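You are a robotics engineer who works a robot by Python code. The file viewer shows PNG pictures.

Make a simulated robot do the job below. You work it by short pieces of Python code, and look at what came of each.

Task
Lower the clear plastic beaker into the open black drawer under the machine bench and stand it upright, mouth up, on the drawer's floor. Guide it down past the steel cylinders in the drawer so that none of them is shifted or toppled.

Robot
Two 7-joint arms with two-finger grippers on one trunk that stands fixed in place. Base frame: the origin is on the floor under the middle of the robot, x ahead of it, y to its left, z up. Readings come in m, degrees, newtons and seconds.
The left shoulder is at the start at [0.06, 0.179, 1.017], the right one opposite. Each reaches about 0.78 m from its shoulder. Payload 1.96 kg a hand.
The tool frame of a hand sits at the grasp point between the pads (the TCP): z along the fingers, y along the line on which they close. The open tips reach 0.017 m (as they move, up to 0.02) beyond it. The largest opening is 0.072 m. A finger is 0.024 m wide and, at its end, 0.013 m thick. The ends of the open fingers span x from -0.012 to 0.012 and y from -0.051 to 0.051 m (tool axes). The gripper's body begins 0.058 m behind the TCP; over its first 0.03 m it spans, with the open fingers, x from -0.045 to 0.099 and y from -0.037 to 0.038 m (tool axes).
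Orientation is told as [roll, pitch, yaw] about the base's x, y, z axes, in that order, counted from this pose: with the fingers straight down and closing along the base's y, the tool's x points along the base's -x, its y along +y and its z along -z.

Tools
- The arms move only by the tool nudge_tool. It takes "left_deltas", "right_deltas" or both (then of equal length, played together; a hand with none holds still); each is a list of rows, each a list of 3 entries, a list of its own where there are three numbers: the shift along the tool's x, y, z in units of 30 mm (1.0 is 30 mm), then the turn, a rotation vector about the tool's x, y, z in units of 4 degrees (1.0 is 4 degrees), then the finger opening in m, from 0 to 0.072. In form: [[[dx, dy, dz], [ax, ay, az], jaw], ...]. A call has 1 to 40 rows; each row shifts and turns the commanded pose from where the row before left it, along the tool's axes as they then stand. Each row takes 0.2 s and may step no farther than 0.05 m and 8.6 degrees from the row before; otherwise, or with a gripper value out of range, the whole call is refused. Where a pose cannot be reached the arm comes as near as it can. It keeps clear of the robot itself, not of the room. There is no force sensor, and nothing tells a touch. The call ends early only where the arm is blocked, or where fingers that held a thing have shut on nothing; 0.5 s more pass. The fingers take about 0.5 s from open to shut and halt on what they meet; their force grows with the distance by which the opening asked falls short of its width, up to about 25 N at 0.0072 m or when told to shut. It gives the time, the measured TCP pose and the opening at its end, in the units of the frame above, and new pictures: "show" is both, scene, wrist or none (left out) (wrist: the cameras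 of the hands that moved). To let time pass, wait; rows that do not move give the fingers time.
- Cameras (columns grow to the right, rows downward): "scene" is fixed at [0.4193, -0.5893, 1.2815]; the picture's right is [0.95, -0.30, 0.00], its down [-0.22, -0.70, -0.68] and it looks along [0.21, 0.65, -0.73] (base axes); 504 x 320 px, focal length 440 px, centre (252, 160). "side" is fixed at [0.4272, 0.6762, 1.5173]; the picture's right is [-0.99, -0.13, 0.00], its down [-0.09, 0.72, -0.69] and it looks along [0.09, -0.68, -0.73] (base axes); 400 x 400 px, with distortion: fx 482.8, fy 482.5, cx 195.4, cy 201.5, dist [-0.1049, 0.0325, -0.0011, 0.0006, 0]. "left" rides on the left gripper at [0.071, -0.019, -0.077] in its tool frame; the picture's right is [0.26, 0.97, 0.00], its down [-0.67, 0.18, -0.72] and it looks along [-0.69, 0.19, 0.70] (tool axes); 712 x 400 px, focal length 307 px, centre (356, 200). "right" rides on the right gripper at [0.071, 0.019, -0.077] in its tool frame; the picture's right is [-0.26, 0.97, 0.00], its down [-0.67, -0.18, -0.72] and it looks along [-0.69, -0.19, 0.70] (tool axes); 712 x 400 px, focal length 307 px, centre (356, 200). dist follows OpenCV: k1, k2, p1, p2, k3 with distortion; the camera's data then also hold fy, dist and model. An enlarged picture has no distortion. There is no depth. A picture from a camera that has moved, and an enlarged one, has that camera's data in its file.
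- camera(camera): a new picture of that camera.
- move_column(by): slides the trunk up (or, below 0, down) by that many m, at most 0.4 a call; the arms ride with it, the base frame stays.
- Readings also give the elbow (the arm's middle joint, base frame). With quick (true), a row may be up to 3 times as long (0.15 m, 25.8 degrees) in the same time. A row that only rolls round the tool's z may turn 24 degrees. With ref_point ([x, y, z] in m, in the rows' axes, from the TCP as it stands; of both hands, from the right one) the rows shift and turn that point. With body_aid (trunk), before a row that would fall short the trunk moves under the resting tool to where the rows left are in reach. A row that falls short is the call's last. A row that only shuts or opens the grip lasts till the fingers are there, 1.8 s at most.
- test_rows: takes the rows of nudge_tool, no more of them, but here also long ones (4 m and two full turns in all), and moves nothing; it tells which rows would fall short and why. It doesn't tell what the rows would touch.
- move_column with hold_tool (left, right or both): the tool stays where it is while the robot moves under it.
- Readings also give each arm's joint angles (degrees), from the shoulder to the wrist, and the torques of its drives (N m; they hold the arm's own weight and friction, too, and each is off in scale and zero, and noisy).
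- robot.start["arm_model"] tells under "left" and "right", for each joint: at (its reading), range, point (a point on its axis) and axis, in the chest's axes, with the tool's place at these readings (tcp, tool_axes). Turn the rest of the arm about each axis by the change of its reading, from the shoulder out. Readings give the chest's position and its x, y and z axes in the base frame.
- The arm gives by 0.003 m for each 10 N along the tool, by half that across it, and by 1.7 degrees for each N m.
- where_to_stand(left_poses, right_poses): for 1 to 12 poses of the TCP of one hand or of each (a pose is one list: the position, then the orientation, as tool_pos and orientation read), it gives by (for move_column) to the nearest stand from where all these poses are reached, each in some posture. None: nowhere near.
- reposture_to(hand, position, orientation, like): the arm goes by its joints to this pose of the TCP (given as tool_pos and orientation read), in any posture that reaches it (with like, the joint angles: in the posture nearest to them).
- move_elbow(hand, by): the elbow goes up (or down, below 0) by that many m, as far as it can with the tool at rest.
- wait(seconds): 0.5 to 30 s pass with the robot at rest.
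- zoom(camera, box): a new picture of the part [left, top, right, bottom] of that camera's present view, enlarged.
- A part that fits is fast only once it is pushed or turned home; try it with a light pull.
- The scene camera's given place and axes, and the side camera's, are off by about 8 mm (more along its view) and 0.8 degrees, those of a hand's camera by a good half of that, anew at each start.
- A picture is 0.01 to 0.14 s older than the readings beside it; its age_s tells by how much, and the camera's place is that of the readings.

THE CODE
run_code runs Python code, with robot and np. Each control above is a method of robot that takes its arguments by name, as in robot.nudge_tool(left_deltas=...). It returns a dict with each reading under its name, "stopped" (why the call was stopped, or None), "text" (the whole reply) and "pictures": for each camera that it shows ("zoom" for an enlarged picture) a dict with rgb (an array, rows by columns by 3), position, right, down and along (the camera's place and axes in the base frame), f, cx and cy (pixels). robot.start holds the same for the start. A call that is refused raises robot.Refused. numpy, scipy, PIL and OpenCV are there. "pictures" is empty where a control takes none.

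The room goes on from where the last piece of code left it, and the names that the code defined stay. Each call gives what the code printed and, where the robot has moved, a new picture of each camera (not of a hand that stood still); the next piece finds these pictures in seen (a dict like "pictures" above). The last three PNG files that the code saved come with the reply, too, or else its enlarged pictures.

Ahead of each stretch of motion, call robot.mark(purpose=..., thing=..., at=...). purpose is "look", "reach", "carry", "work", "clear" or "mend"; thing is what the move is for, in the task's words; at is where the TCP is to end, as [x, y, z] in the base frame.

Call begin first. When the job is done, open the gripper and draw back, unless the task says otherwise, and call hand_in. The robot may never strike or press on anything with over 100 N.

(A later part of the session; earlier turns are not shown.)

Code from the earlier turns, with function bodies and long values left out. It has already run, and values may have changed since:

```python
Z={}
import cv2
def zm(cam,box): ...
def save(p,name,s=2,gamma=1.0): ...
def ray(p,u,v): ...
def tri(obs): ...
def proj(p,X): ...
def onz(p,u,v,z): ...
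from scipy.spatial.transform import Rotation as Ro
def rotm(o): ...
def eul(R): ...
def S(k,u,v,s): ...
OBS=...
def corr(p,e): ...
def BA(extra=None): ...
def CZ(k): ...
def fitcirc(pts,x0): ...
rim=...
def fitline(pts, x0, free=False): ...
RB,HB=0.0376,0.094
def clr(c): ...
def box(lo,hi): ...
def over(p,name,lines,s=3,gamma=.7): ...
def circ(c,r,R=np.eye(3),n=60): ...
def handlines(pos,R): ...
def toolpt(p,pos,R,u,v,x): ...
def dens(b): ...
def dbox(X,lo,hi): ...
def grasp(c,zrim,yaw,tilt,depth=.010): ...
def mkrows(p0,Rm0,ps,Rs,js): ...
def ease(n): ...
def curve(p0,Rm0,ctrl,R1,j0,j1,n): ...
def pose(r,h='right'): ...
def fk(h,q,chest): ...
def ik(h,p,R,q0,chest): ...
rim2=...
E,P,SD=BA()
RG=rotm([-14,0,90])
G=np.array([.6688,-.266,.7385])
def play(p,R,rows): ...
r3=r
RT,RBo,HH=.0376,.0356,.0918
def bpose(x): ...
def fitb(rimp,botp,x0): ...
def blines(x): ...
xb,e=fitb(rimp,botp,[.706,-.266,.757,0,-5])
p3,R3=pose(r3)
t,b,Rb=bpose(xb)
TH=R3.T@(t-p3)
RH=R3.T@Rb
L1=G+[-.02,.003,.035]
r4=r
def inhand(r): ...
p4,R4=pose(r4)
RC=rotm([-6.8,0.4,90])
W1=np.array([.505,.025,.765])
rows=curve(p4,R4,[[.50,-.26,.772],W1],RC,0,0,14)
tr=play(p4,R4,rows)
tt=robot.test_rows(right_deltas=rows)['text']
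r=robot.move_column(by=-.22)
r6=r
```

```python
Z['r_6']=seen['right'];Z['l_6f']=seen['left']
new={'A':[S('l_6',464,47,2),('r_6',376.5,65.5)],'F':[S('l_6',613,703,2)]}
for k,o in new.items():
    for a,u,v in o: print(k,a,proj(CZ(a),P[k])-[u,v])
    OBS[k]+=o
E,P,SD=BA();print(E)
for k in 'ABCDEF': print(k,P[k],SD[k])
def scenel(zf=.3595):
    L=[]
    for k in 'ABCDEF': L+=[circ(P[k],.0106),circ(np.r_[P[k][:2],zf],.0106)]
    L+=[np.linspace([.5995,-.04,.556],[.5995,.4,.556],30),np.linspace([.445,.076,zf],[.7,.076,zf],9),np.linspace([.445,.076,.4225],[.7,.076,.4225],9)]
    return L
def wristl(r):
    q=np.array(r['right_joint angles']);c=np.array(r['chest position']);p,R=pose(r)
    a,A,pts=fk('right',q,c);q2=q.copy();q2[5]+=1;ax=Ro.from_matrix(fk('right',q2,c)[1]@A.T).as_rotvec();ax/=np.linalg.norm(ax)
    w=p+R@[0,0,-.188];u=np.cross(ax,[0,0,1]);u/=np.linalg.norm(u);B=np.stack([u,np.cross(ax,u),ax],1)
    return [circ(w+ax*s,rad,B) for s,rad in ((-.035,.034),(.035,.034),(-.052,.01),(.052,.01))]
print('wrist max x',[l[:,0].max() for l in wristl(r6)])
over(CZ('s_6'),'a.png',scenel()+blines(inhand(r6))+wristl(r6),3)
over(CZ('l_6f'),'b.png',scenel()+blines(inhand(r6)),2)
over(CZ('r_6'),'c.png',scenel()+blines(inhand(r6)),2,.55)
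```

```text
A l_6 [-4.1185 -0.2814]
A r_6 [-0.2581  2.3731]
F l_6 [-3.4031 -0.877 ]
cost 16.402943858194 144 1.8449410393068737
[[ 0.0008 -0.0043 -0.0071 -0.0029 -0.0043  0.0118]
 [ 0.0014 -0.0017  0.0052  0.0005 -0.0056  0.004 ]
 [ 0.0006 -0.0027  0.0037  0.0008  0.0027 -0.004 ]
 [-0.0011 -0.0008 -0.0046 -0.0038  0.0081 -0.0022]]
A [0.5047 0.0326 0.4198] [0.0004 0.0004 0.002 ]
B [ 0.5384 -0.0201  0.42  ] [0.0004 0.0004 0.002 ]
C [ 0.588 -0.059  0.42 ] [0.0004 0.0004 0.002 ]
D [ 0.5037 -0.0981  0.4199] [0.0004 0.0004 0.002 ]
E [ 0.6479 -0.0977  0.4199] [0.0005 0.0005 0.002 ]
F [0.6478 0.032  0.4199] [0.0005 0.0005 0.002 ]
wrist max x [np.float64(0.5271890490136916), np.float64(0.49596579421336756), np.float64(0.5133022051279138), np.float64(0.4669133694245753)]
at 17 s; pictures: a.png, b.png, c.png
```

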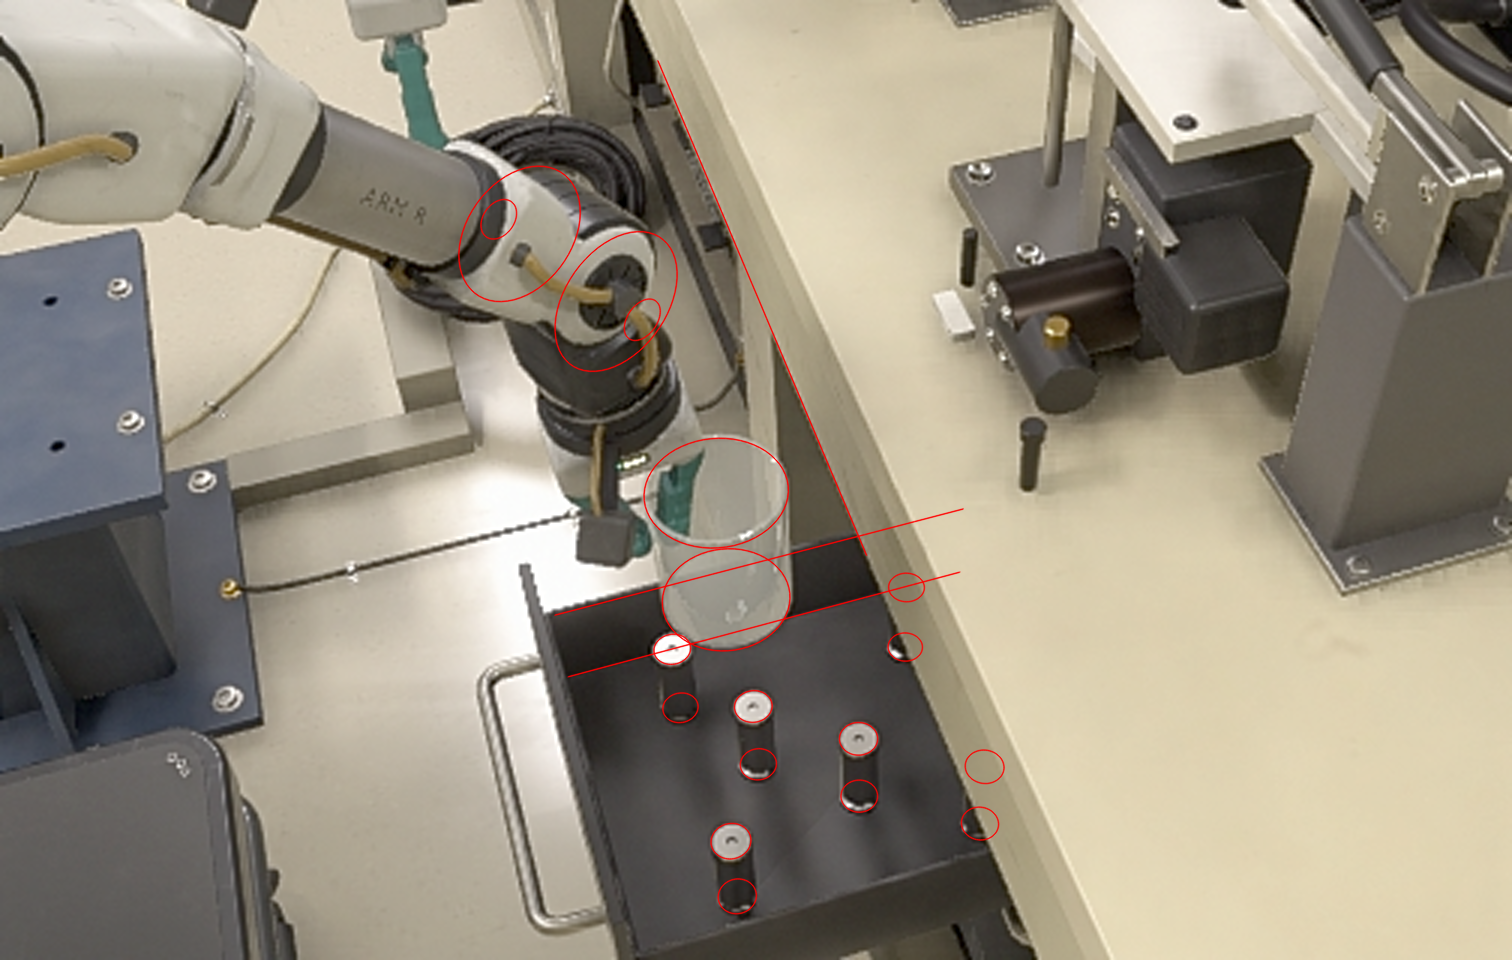

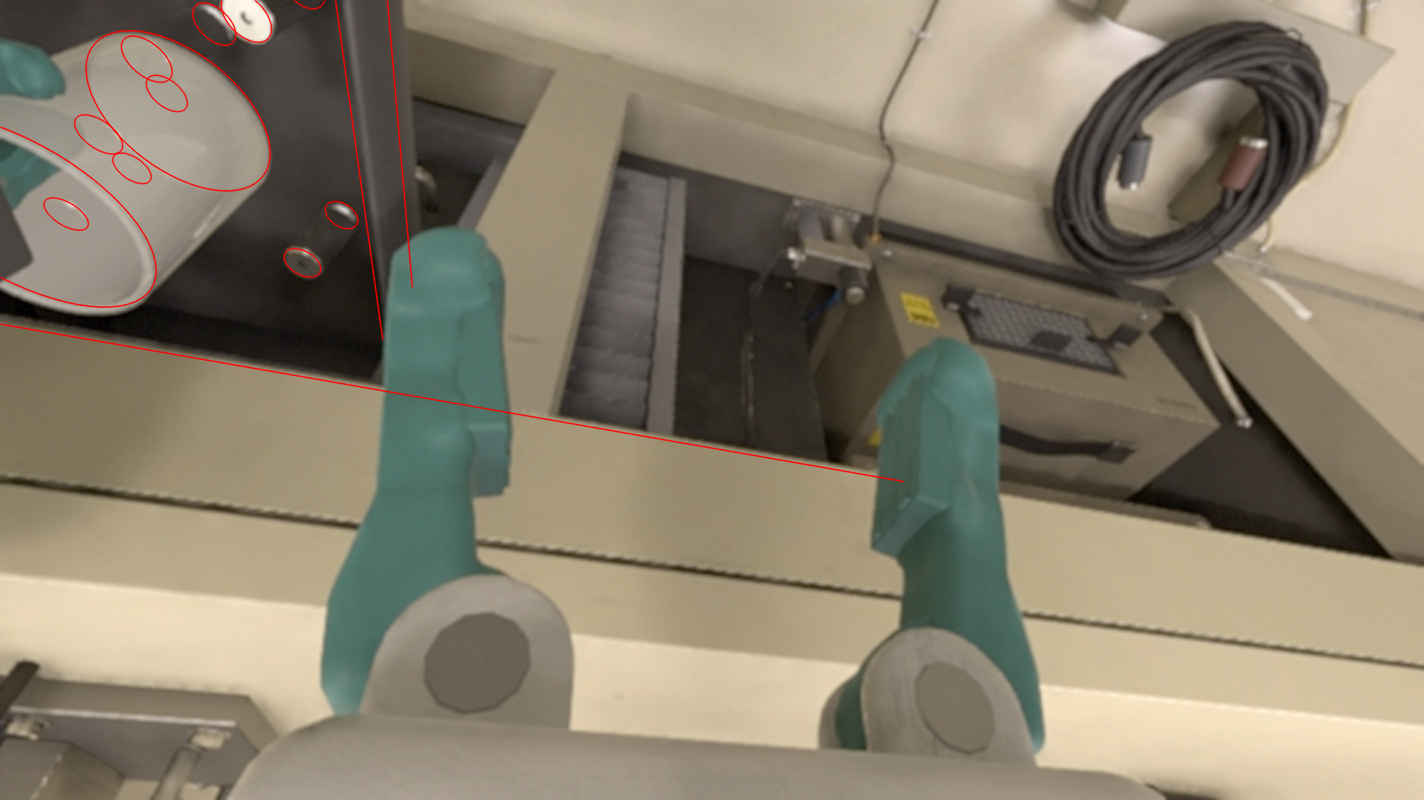

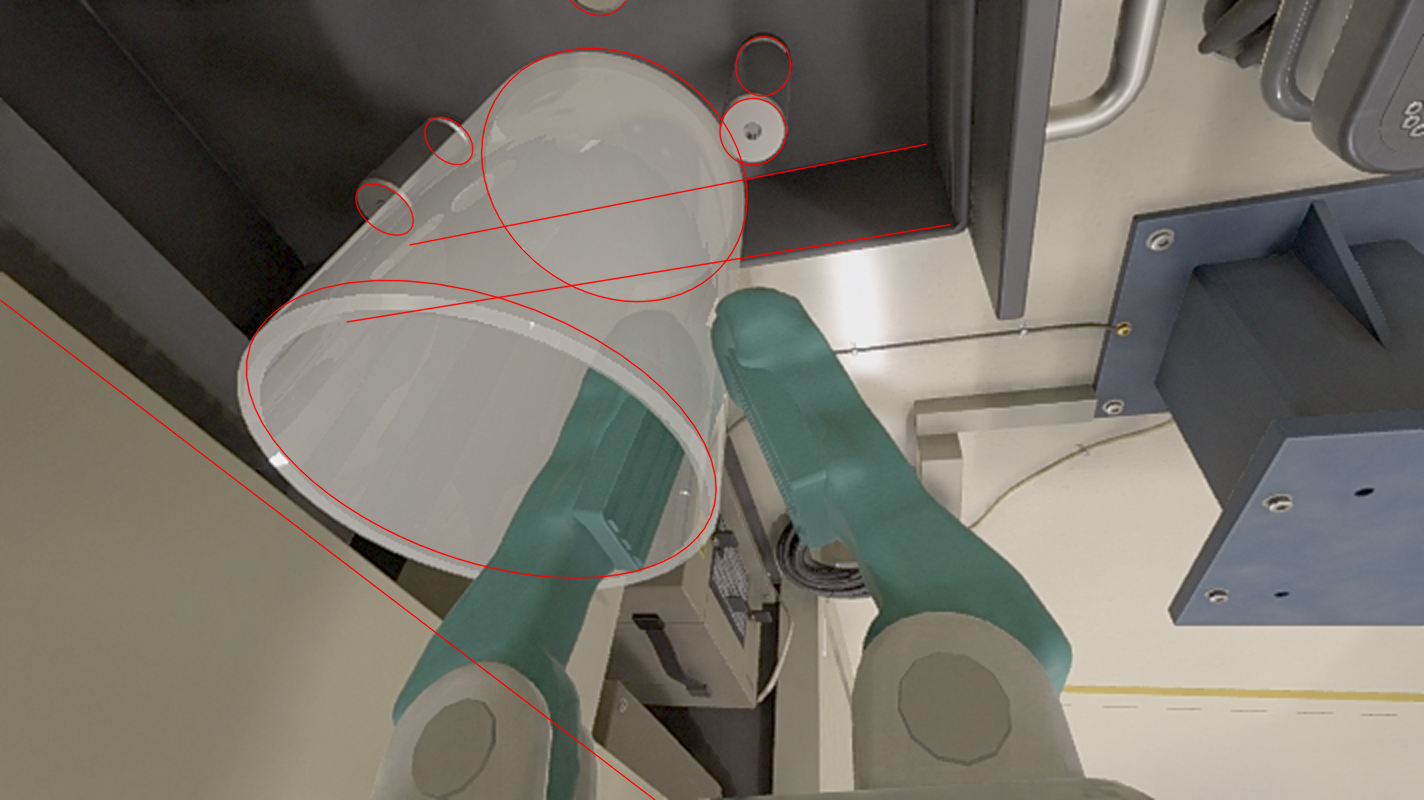

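```python
p6,R6=pose(r6)
rows=curve(p6,R6,[p6+[.003,0,-.026],p6+[.02,.0005,-.028],p6+[.047,.001,-.029]],R6,0,0,7)
tt=robot.test_rows(right_deltas=rows+curve(p6,R6,[p6+[0,0,-.085]],R6,0,0,6))['text'];print(tt)
if tt.startswith('every row'):
    robot.mark(purpose='carry',thing='clear plastic beaker',at=[.549,.025,.435])
    r=robot.nudge_tool(right_deltas=rows);print(r['text']);r7=r;print(inhand(r))
    Z['s_7']=zm('scene',[185,160,305,270]);Z['l_7']=zm('left',[0,0,300,200]);Z['r_7']=robot.camera(camera='right')['pictures']['right']
    x=inhand(r);L=scenel(.358)+blines(x)+[circ(np.r_[bpose(x)[1][:2],.358],RBo)]
    over(CZ('s_7'),'a.png',L,3);over(CZ('l_7'),'b.png',L,2);over(CZ('r_7'),'c.png',L,2,.55)
```

```text
every row is in reach
time: 18.3
left_tool_pos: [0.4382, 0.2447, 0.6801]
left_orientation: [-0.1, 0.1, -0.1]
left_opening: 0.0719
left_joint angles: [4.6, 18.9, -5.9, 110.9, 2.5, 50.4, -11.8]
left_joint torques: [0.26, -9.66, -0.41, -5.22, -0.03, 0.12, -0.02]
left_elbow: [0.1804, 0.193, 1.0416]
right_tool_pos: [0.5495, 0.0239, 0.5171]
right_orientation: [-6.2, 0.8, 90.2]
right_opening: 0.0042
right_joint angles: [-25.8, 62.7, -3.4, 69.6, -0.4, 42.1, -65.7]
right_joint torques: [-1.04, -12.22, -0.12, -3.8, -0.16, -0.18, -0.08]
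right_elbow: [0.2924, -0.0706, 0.8891]
right joints allow a turn about the tool's z of: [260.0, -130.0]
trunk travel left (down, up): [-0.342, 0.648]
chest position: [0.0006, 0.0006, 0.7968]
chest axes: [[1.0, 0.0, -0.0023], [0.0, 1.0, -0.0008], [0.0023, 0.0008, 1.0]]
[ 0.5851  0.0222  0.5324 -0.2271  0.3518]
at 18 s; pictures: scene, right, side, a.png, b.png, c.png
```

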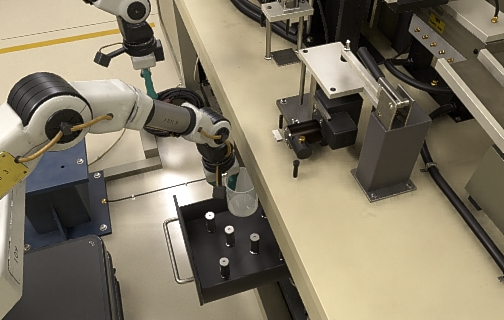

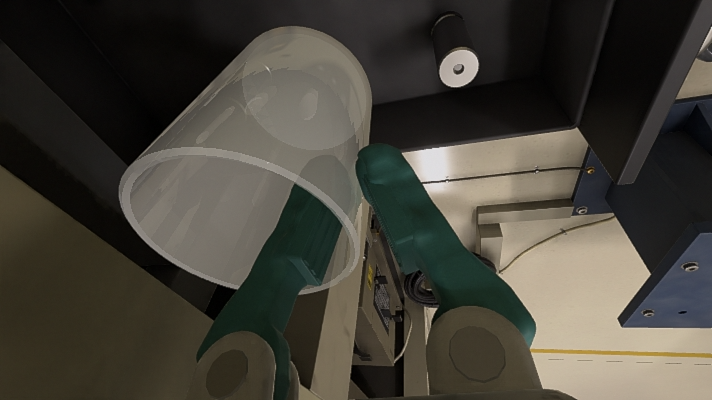

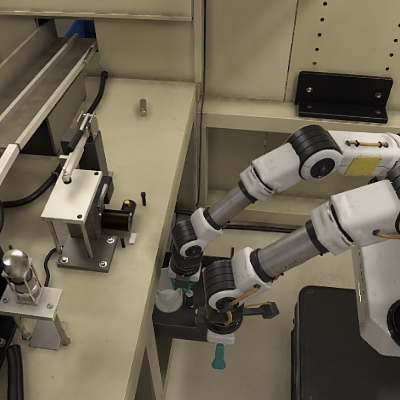

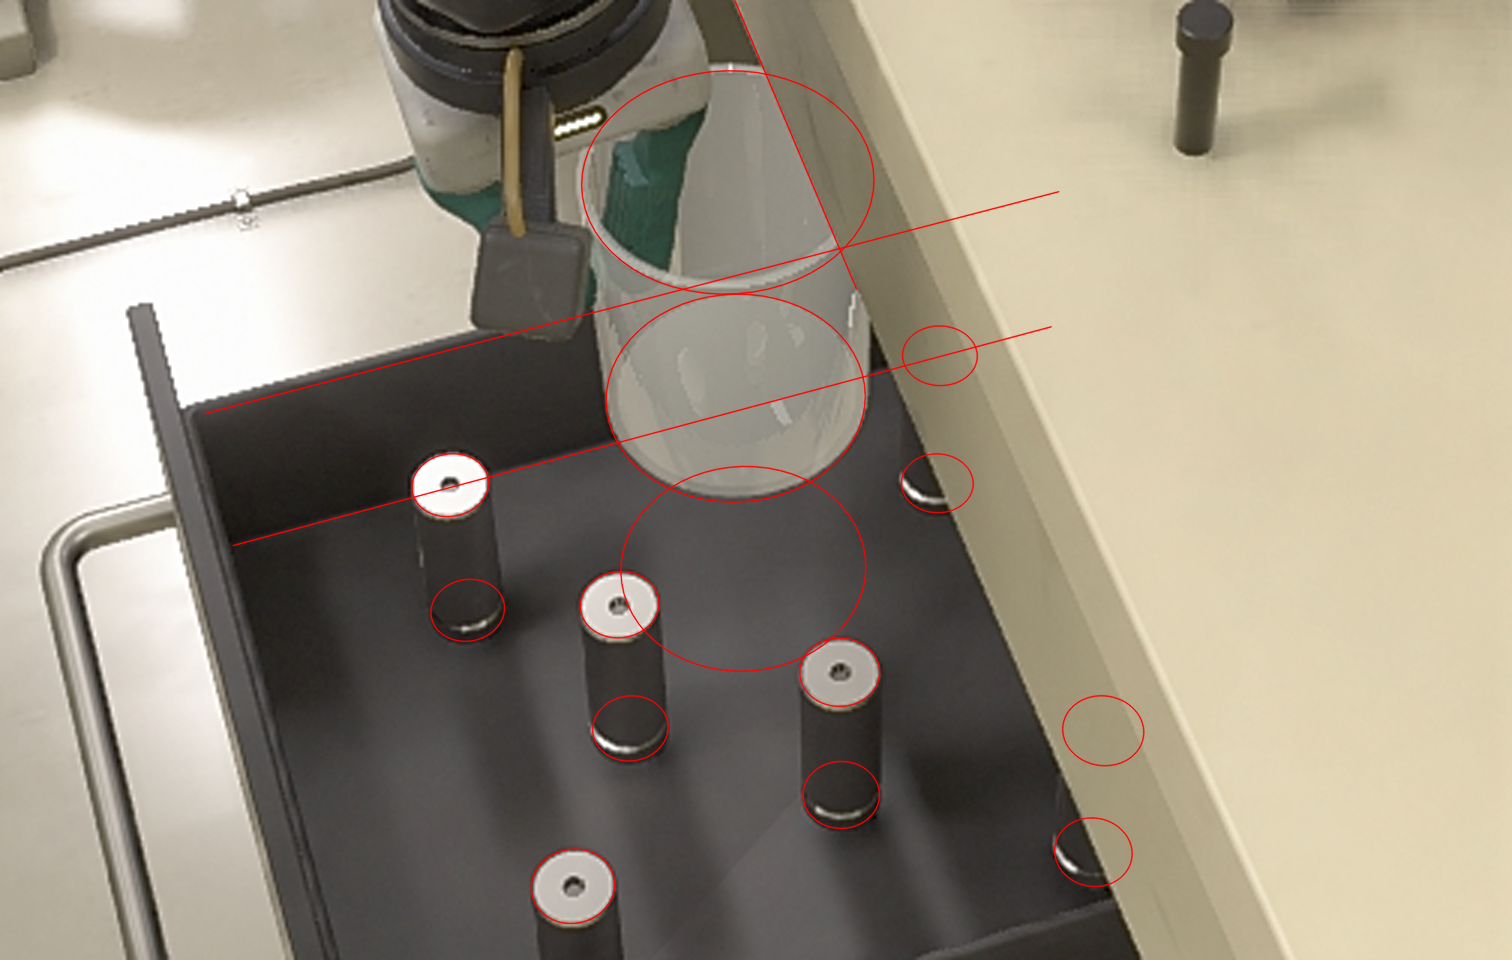

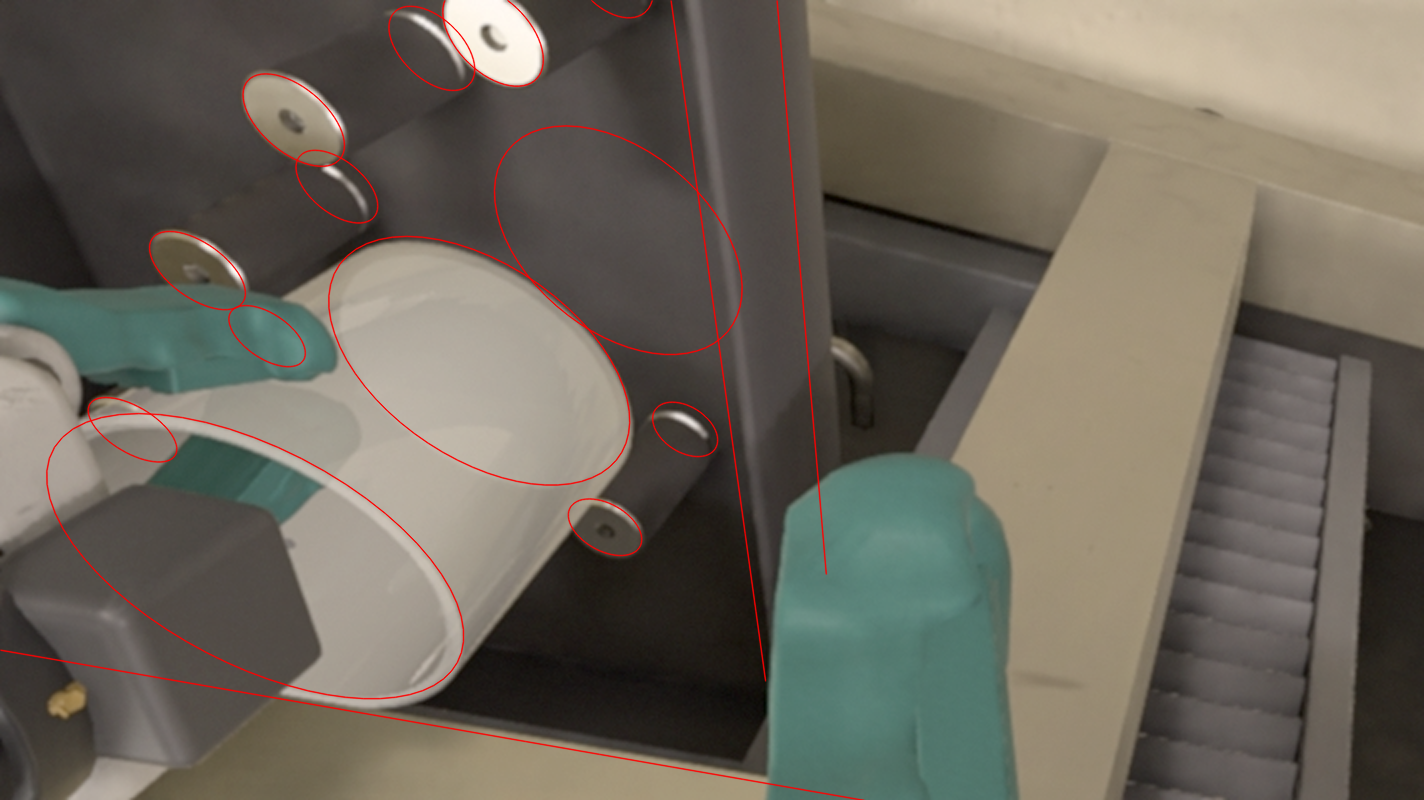

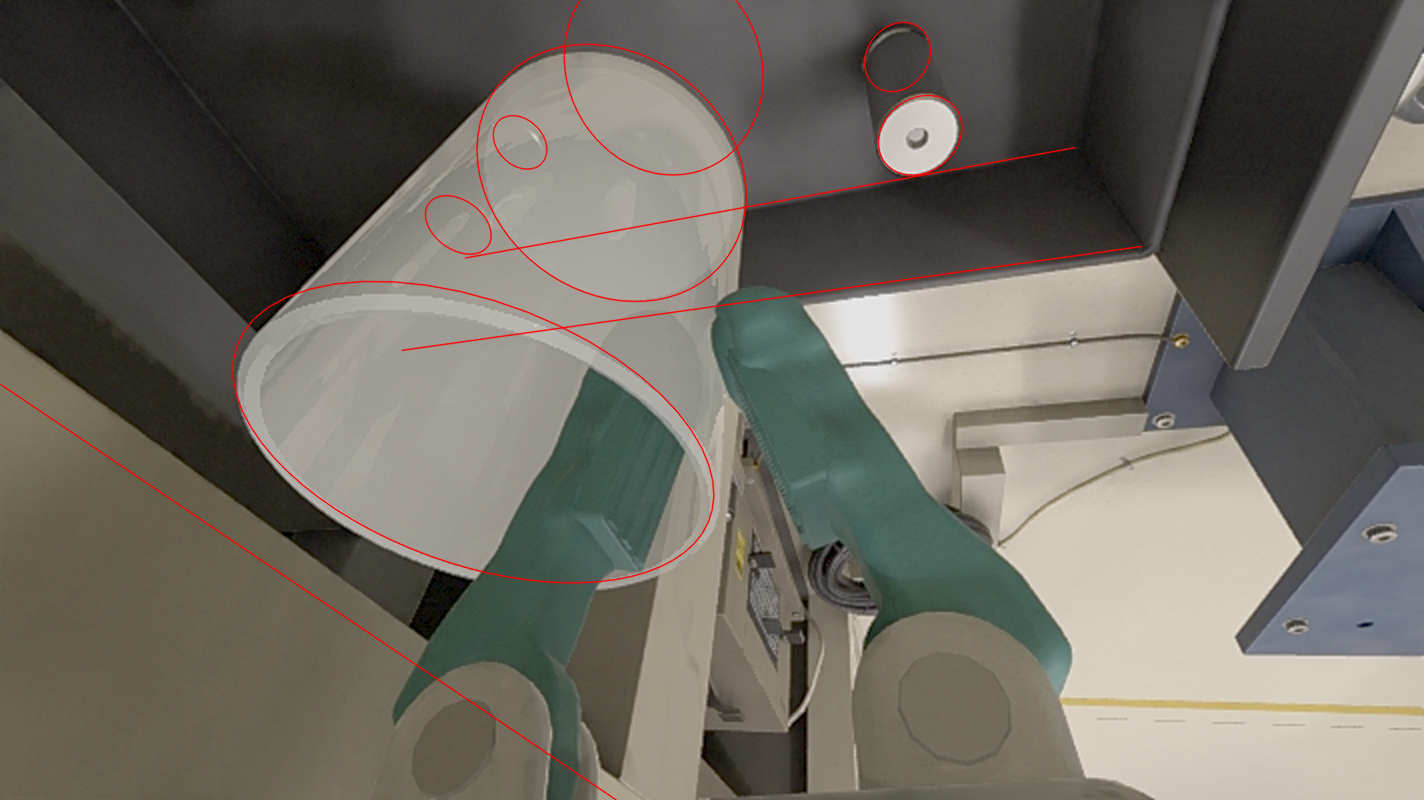

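```python
p7,R7=pose(r7)
robot.mark(purpose='carry',thing='clear plastic beaker',at=[.549,.025,.435])
dz=np.array([.004,.013,.026,.040,.053,.064,.072,.077,.080,.0815])
ps=[p7+[-.0005*d/.0815,.0007*d/.0815,-d] for d in dz]
r=robot.nudge_tool(right_deltas=mkrows(p7,R7,ps,[R7]*len(ps),[0]*len(ps)));print(r['text']);r8=r;print(inhand(r))
Z['s_8']=zm('scene',[185,160,305,270]);Z['l_8']=zm('left',[0,0,300,200]);Z['r_8']=robot.camera(camera='right')['pictures']['right']
x=inhand(r);L=scenel(.3585)+[circ(np.r_[bpose(x)[1][:2],.3585],RBo)]
over(CZ('s_8'),'a.png',L,3);over(CZ('l_8'),'b.png',L,2)
g=lambda k:cv2.cvtColor(Z[k]['rgb'],cv2.COLOR_RGB2GRAY)
save(np.dstack([g('r_7'),g('r_8'),g('r_8')]),'c.png',2,.6)
```

```text
time: 20.5
left_tool_pos: [0.4382, 0.2448, 0.68]
left_orientation: [-0.1, 0.1, -0.1]
left_opening: 0.0719
left_joint angles: [4.6, 18.9, -5.9, 110.9, 2.5, 50.4, -11.8]
left_joint torques: [0.1, -9.84, -0.57, -5.36, -0.01, 0.06, -0.03]
left_elbow: [0.1804, 0.193, 1.0416]
right_tool_pos: [0.5479, 0.0256, 0.4346]
right_orientation: [-6.4, 0.7, 90.2]
right_opening: 0.0042
right_joint angles: [-25.5, 76.2, -2.9, 60.6, -0.8, 37.6, -64.7]
right_joint torques: [-0.55, -11.99, 0.08, -3.88, -0.13, -0.07, -0.12]
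right_elbow: [0.3043, -0.0637, 0.8285]
right joints allow a turn about the tool's z of: [260.0, -130.0]
trunk travel left (down, up): [-0.342, 0.648]
chest position: [0.0007, 0.0006, 0.7968]
chest axes: [[1.0, 0.0, -0.0023], [0.0, 1.0, -0.0008], [0.0023, 0.0008, 1.0]]
[ 0.5835  0.0239  0.45   -0.1264  0.1522]
at 21 s; pictures: scene, right, side, a.png, b.png, c.png
```

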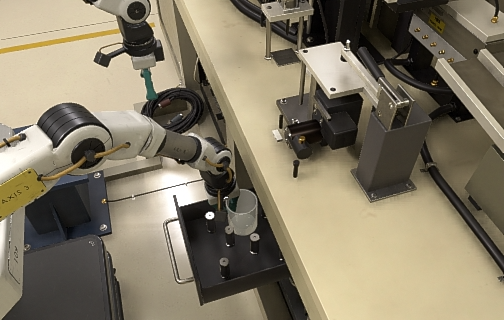

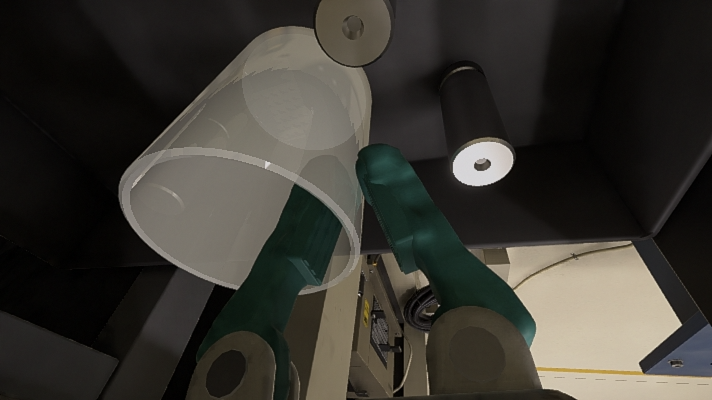

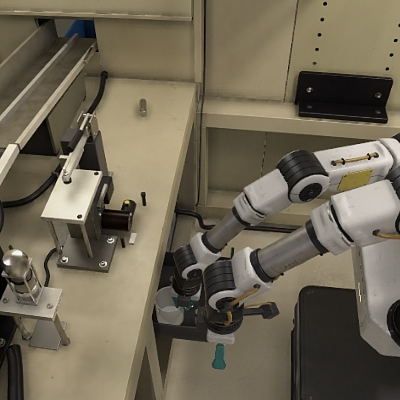

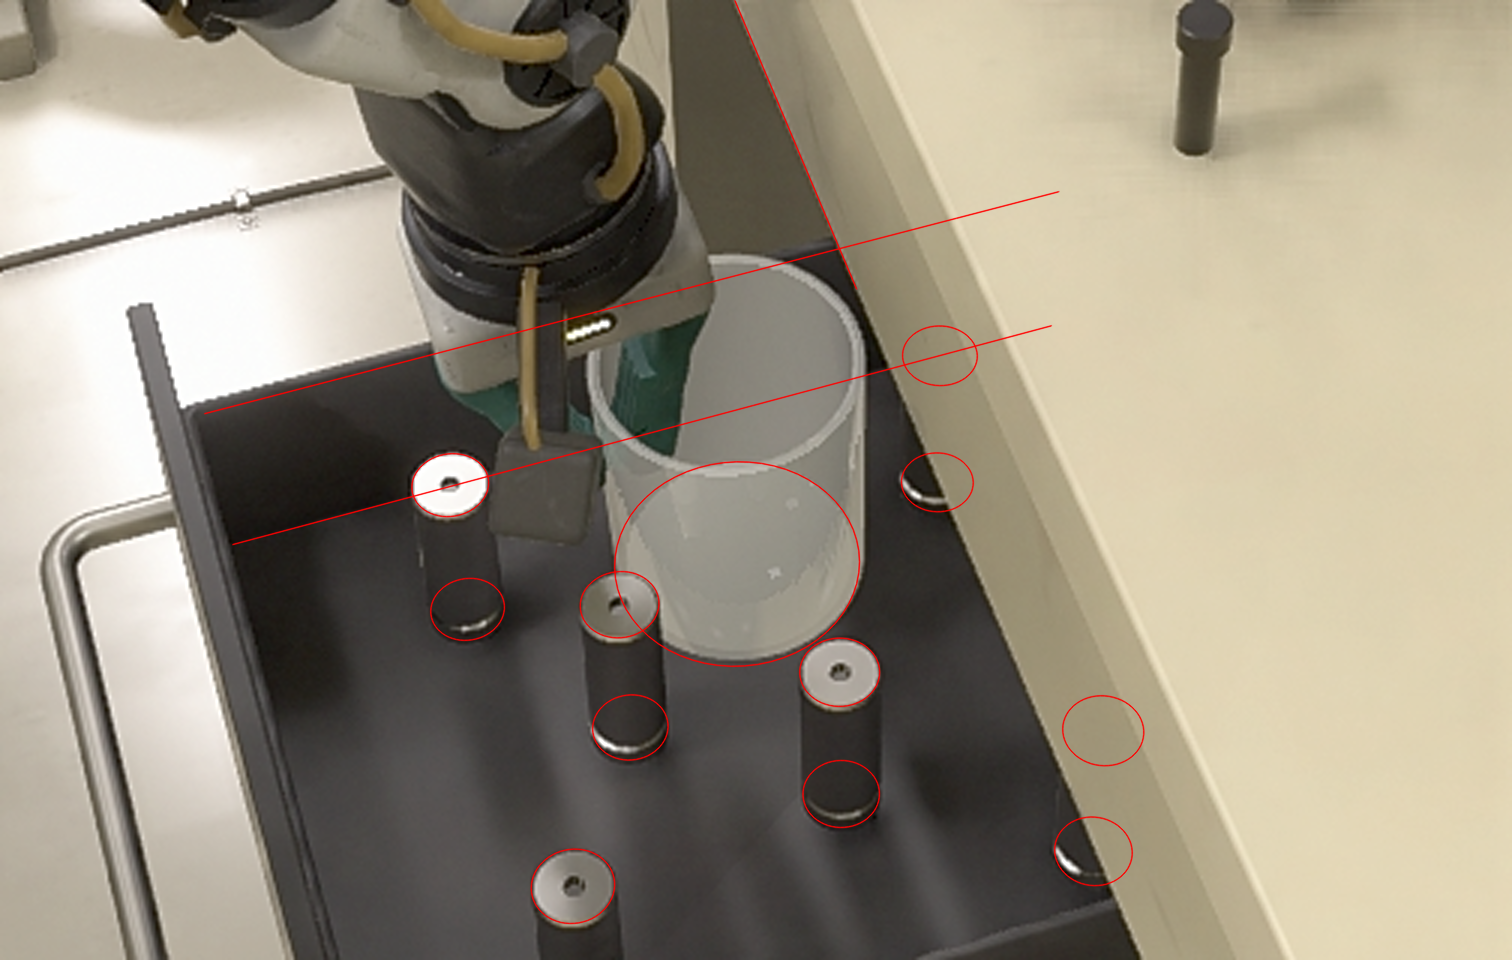

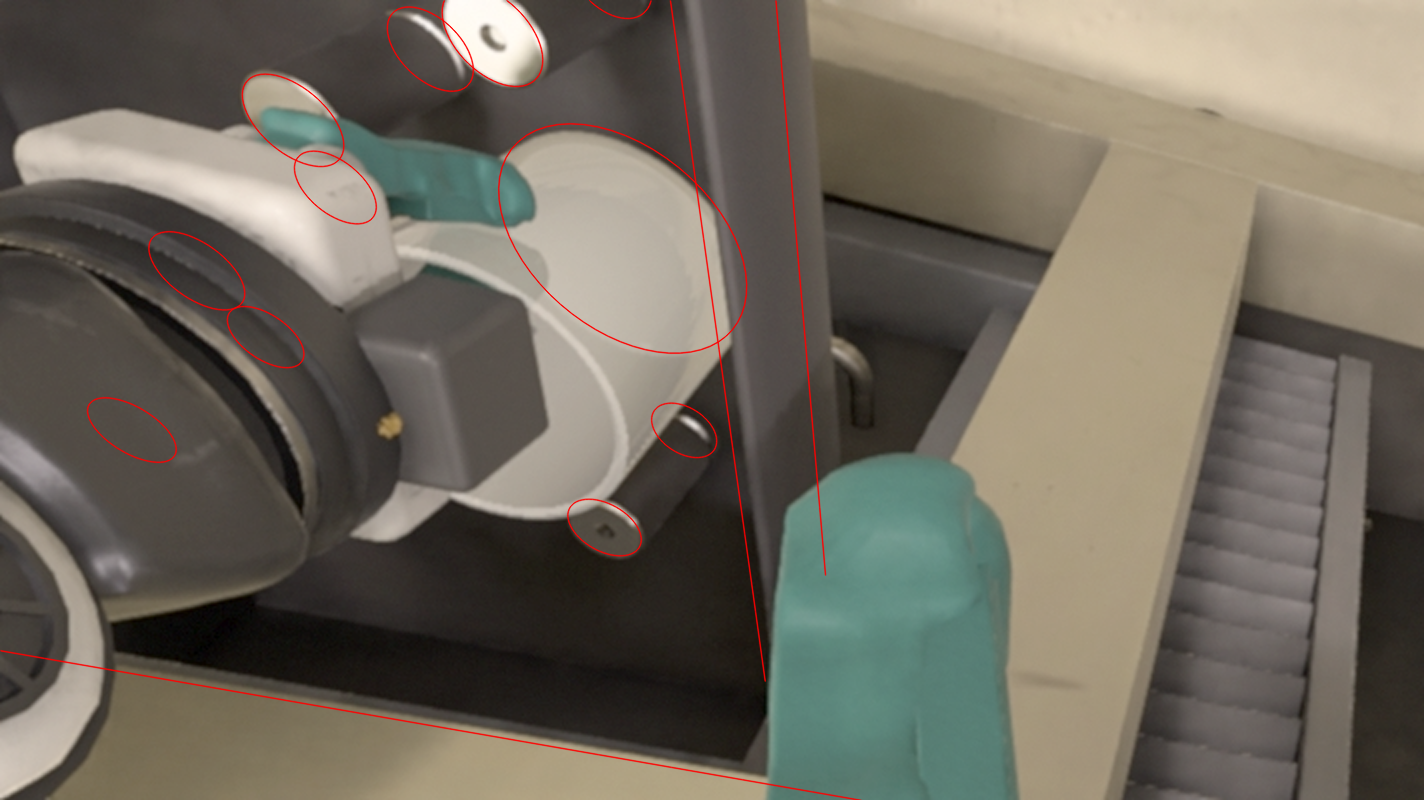

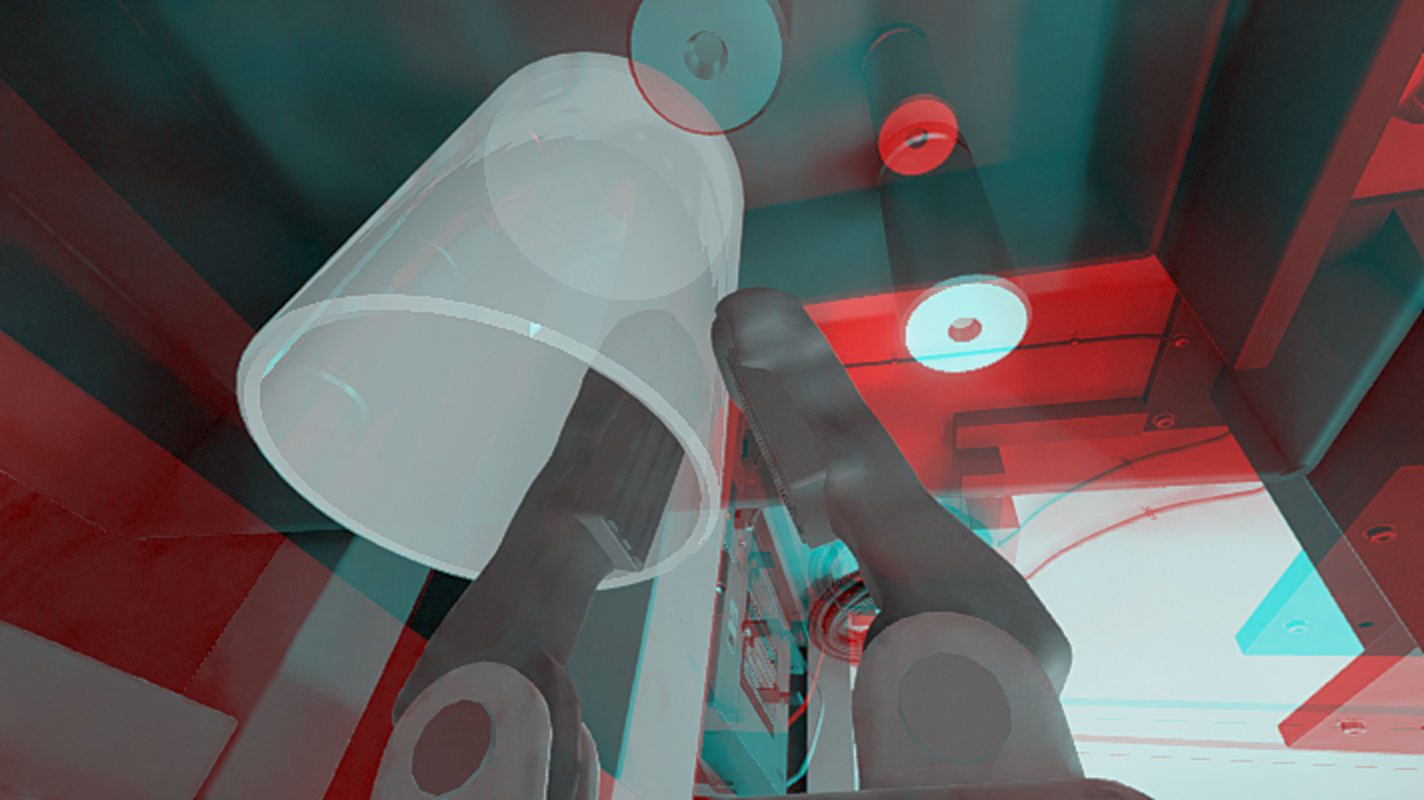

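```python
new={'A':[S('r_8',964,329,2),S('r_7',917,137,2)],'B':[S('r_8',706,54,2),S('l_7',291,121,2)]}
for k,o in new.items():
    for a,u,v in o: print(k,a,proj(CZ(a),P[k])-[u,v])
rim8=[S('s_8',*a,3) for a in [(735,254),(867,365),(728,477),(586,365),(820,283),(830,440)]]+[S('l_8',*a,2) for a in [(400,245),(630,450),(530,521),(560,320),(600,502)]]
print('rim now',*fitcirc(rim8,[.585,.023,.45,.037]))
print('rim on bench',*fitcirc(rim,[.64,-.22,.75,.037]),*fitcirc(rim2,[.7,-.26,.75,.037]))
for n,k,u,v,s in [('bolt','s_8',1193,155,3),('bolt','d_m',644,283,2),('bolt','r_m2',730,63,2),('pin','d_m',517,537,2),('pin','s_m',243,360,3)]:
    o,d=ray(CZ(k),u/s,v/s);t=(np.linalg.norm(P[n][:2]-o[:2])-0.004)/np.linalg.norm(d[:2]);print('bench',n,k,o+t*d)
for n,k,u,v,s in [('C','s_dr',850,544,3),('B','s_dr',694,496,3),('C','d_dr',345,589,3),('B','d_dr',497,727,3),('A','r_8',460,60,1),('F','l_6',740,552,2)]:
    o,d=ray(CZ(k),u/s,v/s);t=(np.linalg.norm(P[n][:2]-o[:2])-0.0103)/np.linalg.norm(d[:2]);print('floor',n,k,o+t*d)
for z in (.355,.357,.359):
    print(z,onz(CZ('s_dr'),405/3,335/3,z)[1],onz(CZ('s_dr'),882/3,206/3,z)[1],onz(CZ('r_7'),1075/2,150/2,z)[1],onz(CZ('r_7'),750/2,209/2,z)[1],onz(CZ('r_d2'),770/2,533/2,z)[1])
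Z['s_9']=zm('scene',[205,185,280,245]);save(Z['s_9'],'a.png',3,.6)
Z['r_9']=zm('right',[200,0,520,200]);save(Z['r_9'],'b.png',2,.55)
```

```text
A r_8 [-0.6926 -0.5645]
A r_7 [1.2518 0.079 ]
B r_8 [-5.8152 -2.599 ]
B l_7 [1.7105 0.1077]
rim now [0.5834 0.0244 0.453  0.0384] 0.0017953115829971097
rim on bench [ 0.6438 -0.2186  0.7549  0.0376] 0.0011045603644986995 [ 0.7059 -0.2655  0.7548  0.0378] 0.0013192767462136615
bench bolt s_8 [ 0.6537 -0.107   0.6609]
bench bolt d_m [ 0.6548 -0.099   0.6598]
bench bolt r_m2 [ 0.6537 -0.107   0.6609]
bench pin d_m [0.6755 0.034  0.6617]
bench pin s_m [0.6744 0.0261 0.6615]
floor C s_dr [ 0.5846 -0.0687  0.3572]
floor B s_dr [ 0.5348 -0.0298  0.3563]
floor C d_dr [ 0.5857 -0.0489  0.3581]
floor B d_dr [ 0.5368 -0.0099  0.3585]
floor A r_8 [0.5045 0.022  0.3578]
floor F l_6 [0.6397 0.0385 0.3588]
0.355 0.07854913972843536 0.07928544414333016 0.0784828897269507 0.07866807998554816 0.07970672429732867
0.357 0.07711601185294503 0.07785074060897945 0.07742483848796236 0.07760844078299464 0.07826479021883403
0.359 0.07568288397745482 0.07641603707462863 0.07636678724897404 0.07654880158044115 0.0768228561403394
at 21 s; pictures: a.png, b.png
```

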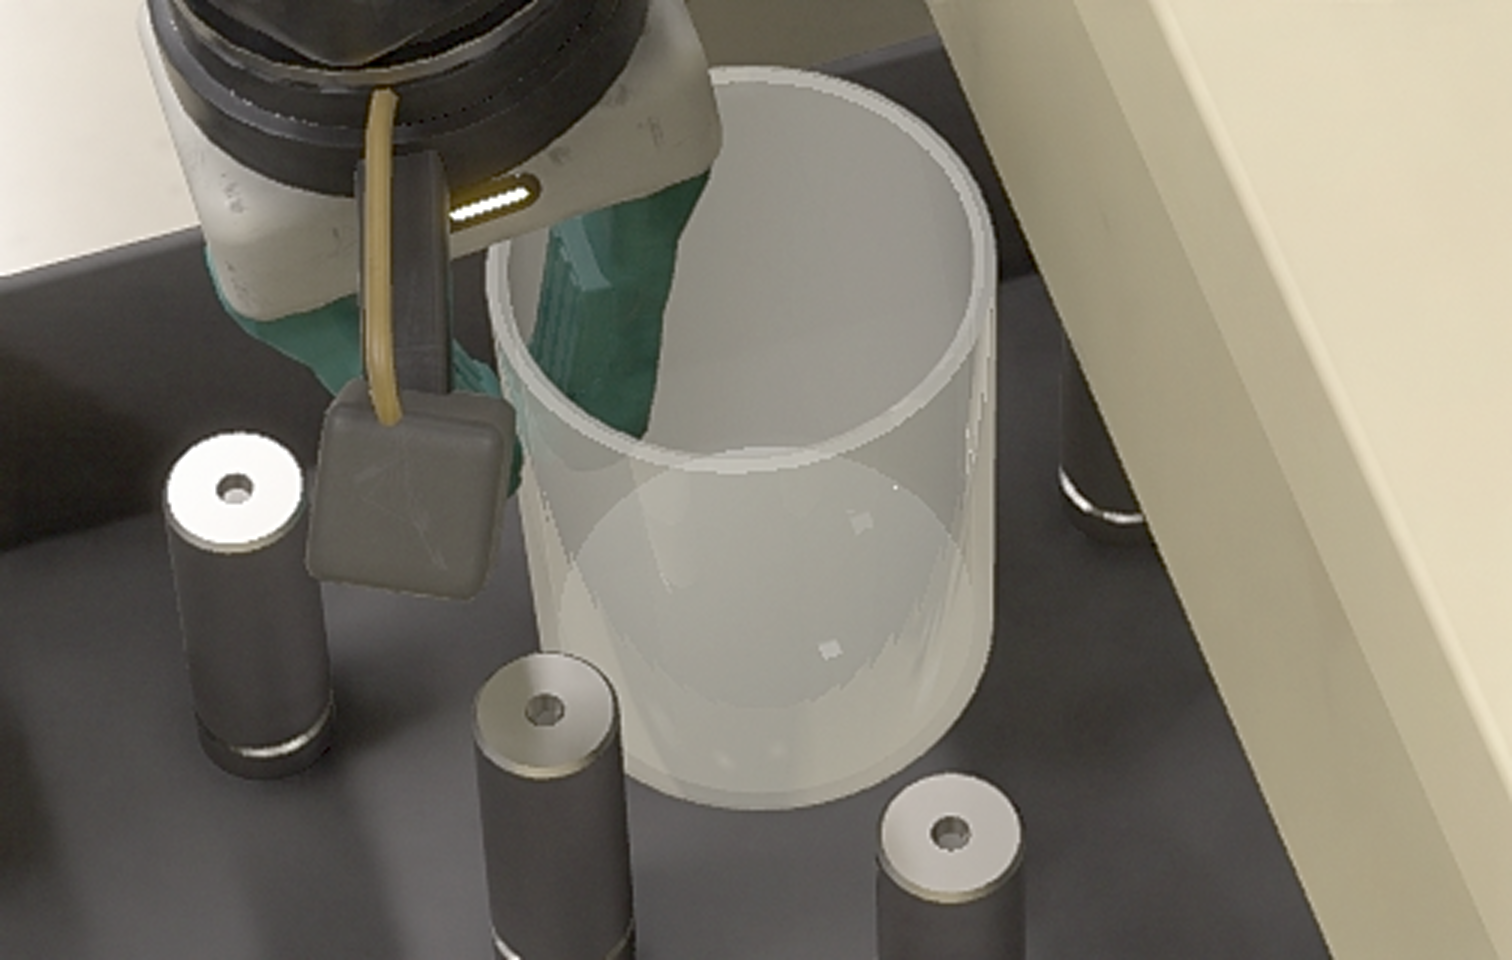

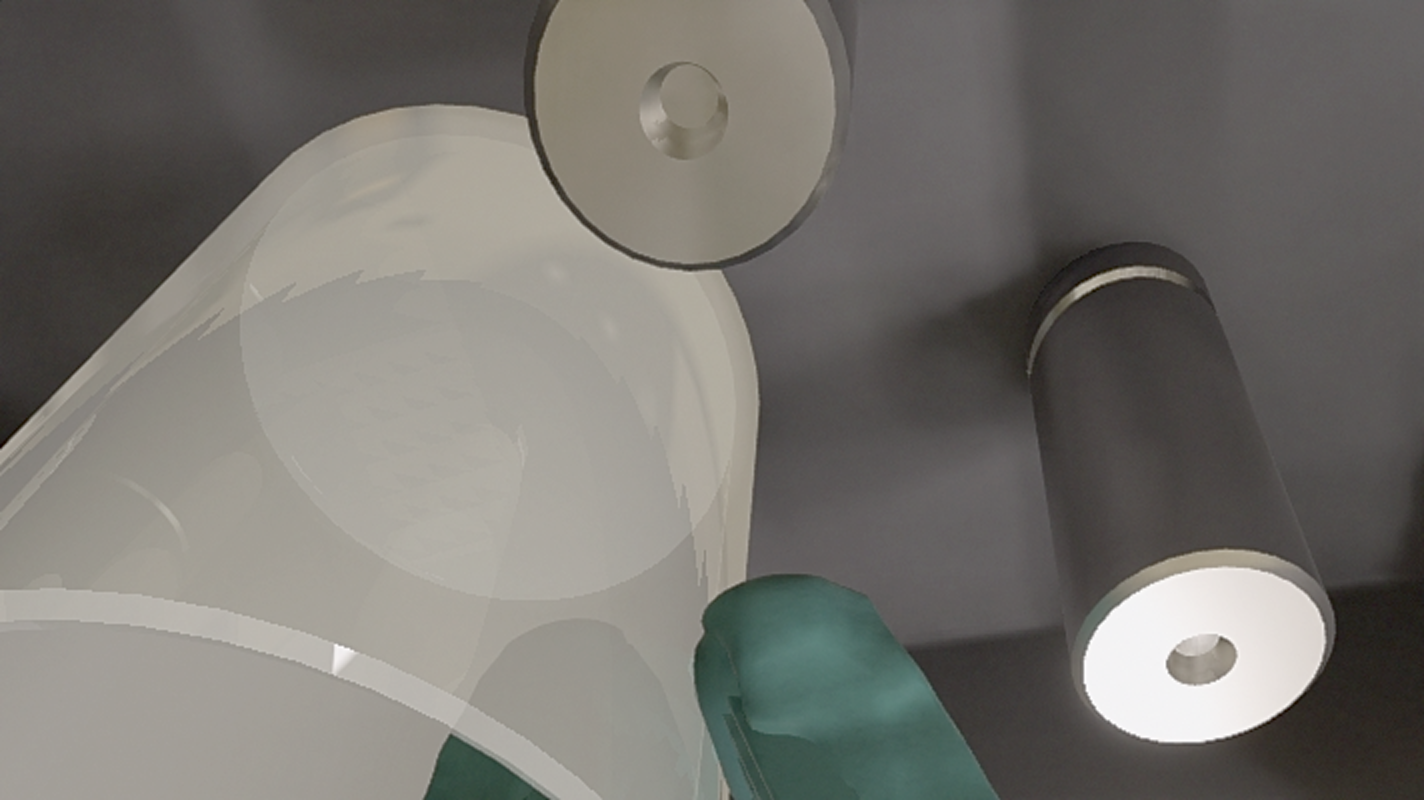

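```python
p8,R8=pose(r8)
robot.mark(purpose='carry',thing='clear plastic beaker',at=[.548,.025,.433])
r=robot.nudge_tool(right_deltas=mkrows(p8,R8,[p8+[0,0,-.0015]],[R8],[0]));print(r['text']);r9=r
Z['r_10']=zm('right',[200,0,520,200]);Z['s_10']=zm('scene',[205,185,280,245])
save(np.dstack([g('r_9'),g('r_10'),g('r_10')]),'a.png',2,.6);save(np.dstack([g('s_9'),g('s_10'),g('s_10')]),'b.png',3,.6)
```

```text
time: 21.2
left_tool_pos: [0.4382, 0.2448, 0.68]
left_orientation: [-0.1, 0.1, -0.1]
left_opening: 0.0719
left_joint angles: [4.6, 18.9, -5.9, 110.9, 2.5, 50.4, -11.8]
left_joint torques: [0.11, -9.73, -0.35, -4.98, 0.04, 0.09, -0.02]
left_elbow: [0.1804, 0.193, 1.0416]
right_tool_pos: [0.5489, 0.0257, 0.4336]
right_orientation: [-6.4, 0.7, 90.2]
right_opening: 0.0042
right_joint angles: [-25.4, 76.4, -2.9, 60.4, -0.9, 37.5, -64.7]
right_joint torques: [-1.41, -12.32, 0.02, -3.48, -0.08, -0.2, -0.08]
right_elbow: [0.3045, -0.0653, 0.8259]
right joints allow a turn about the tool's z of: [260.0, -130.0]
trunk travel left (down, up): [-0.342, 0.648]
chest position: [0.0006, 0.0006, 0.7968]
chest axes: [[1.0, 0.0, -0.0023], [0.0, 1.0, -0.0008], [0.0023, 0.0008, 1.0]]
at 21 s; pictures: scene, side, a.png, b.png
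```

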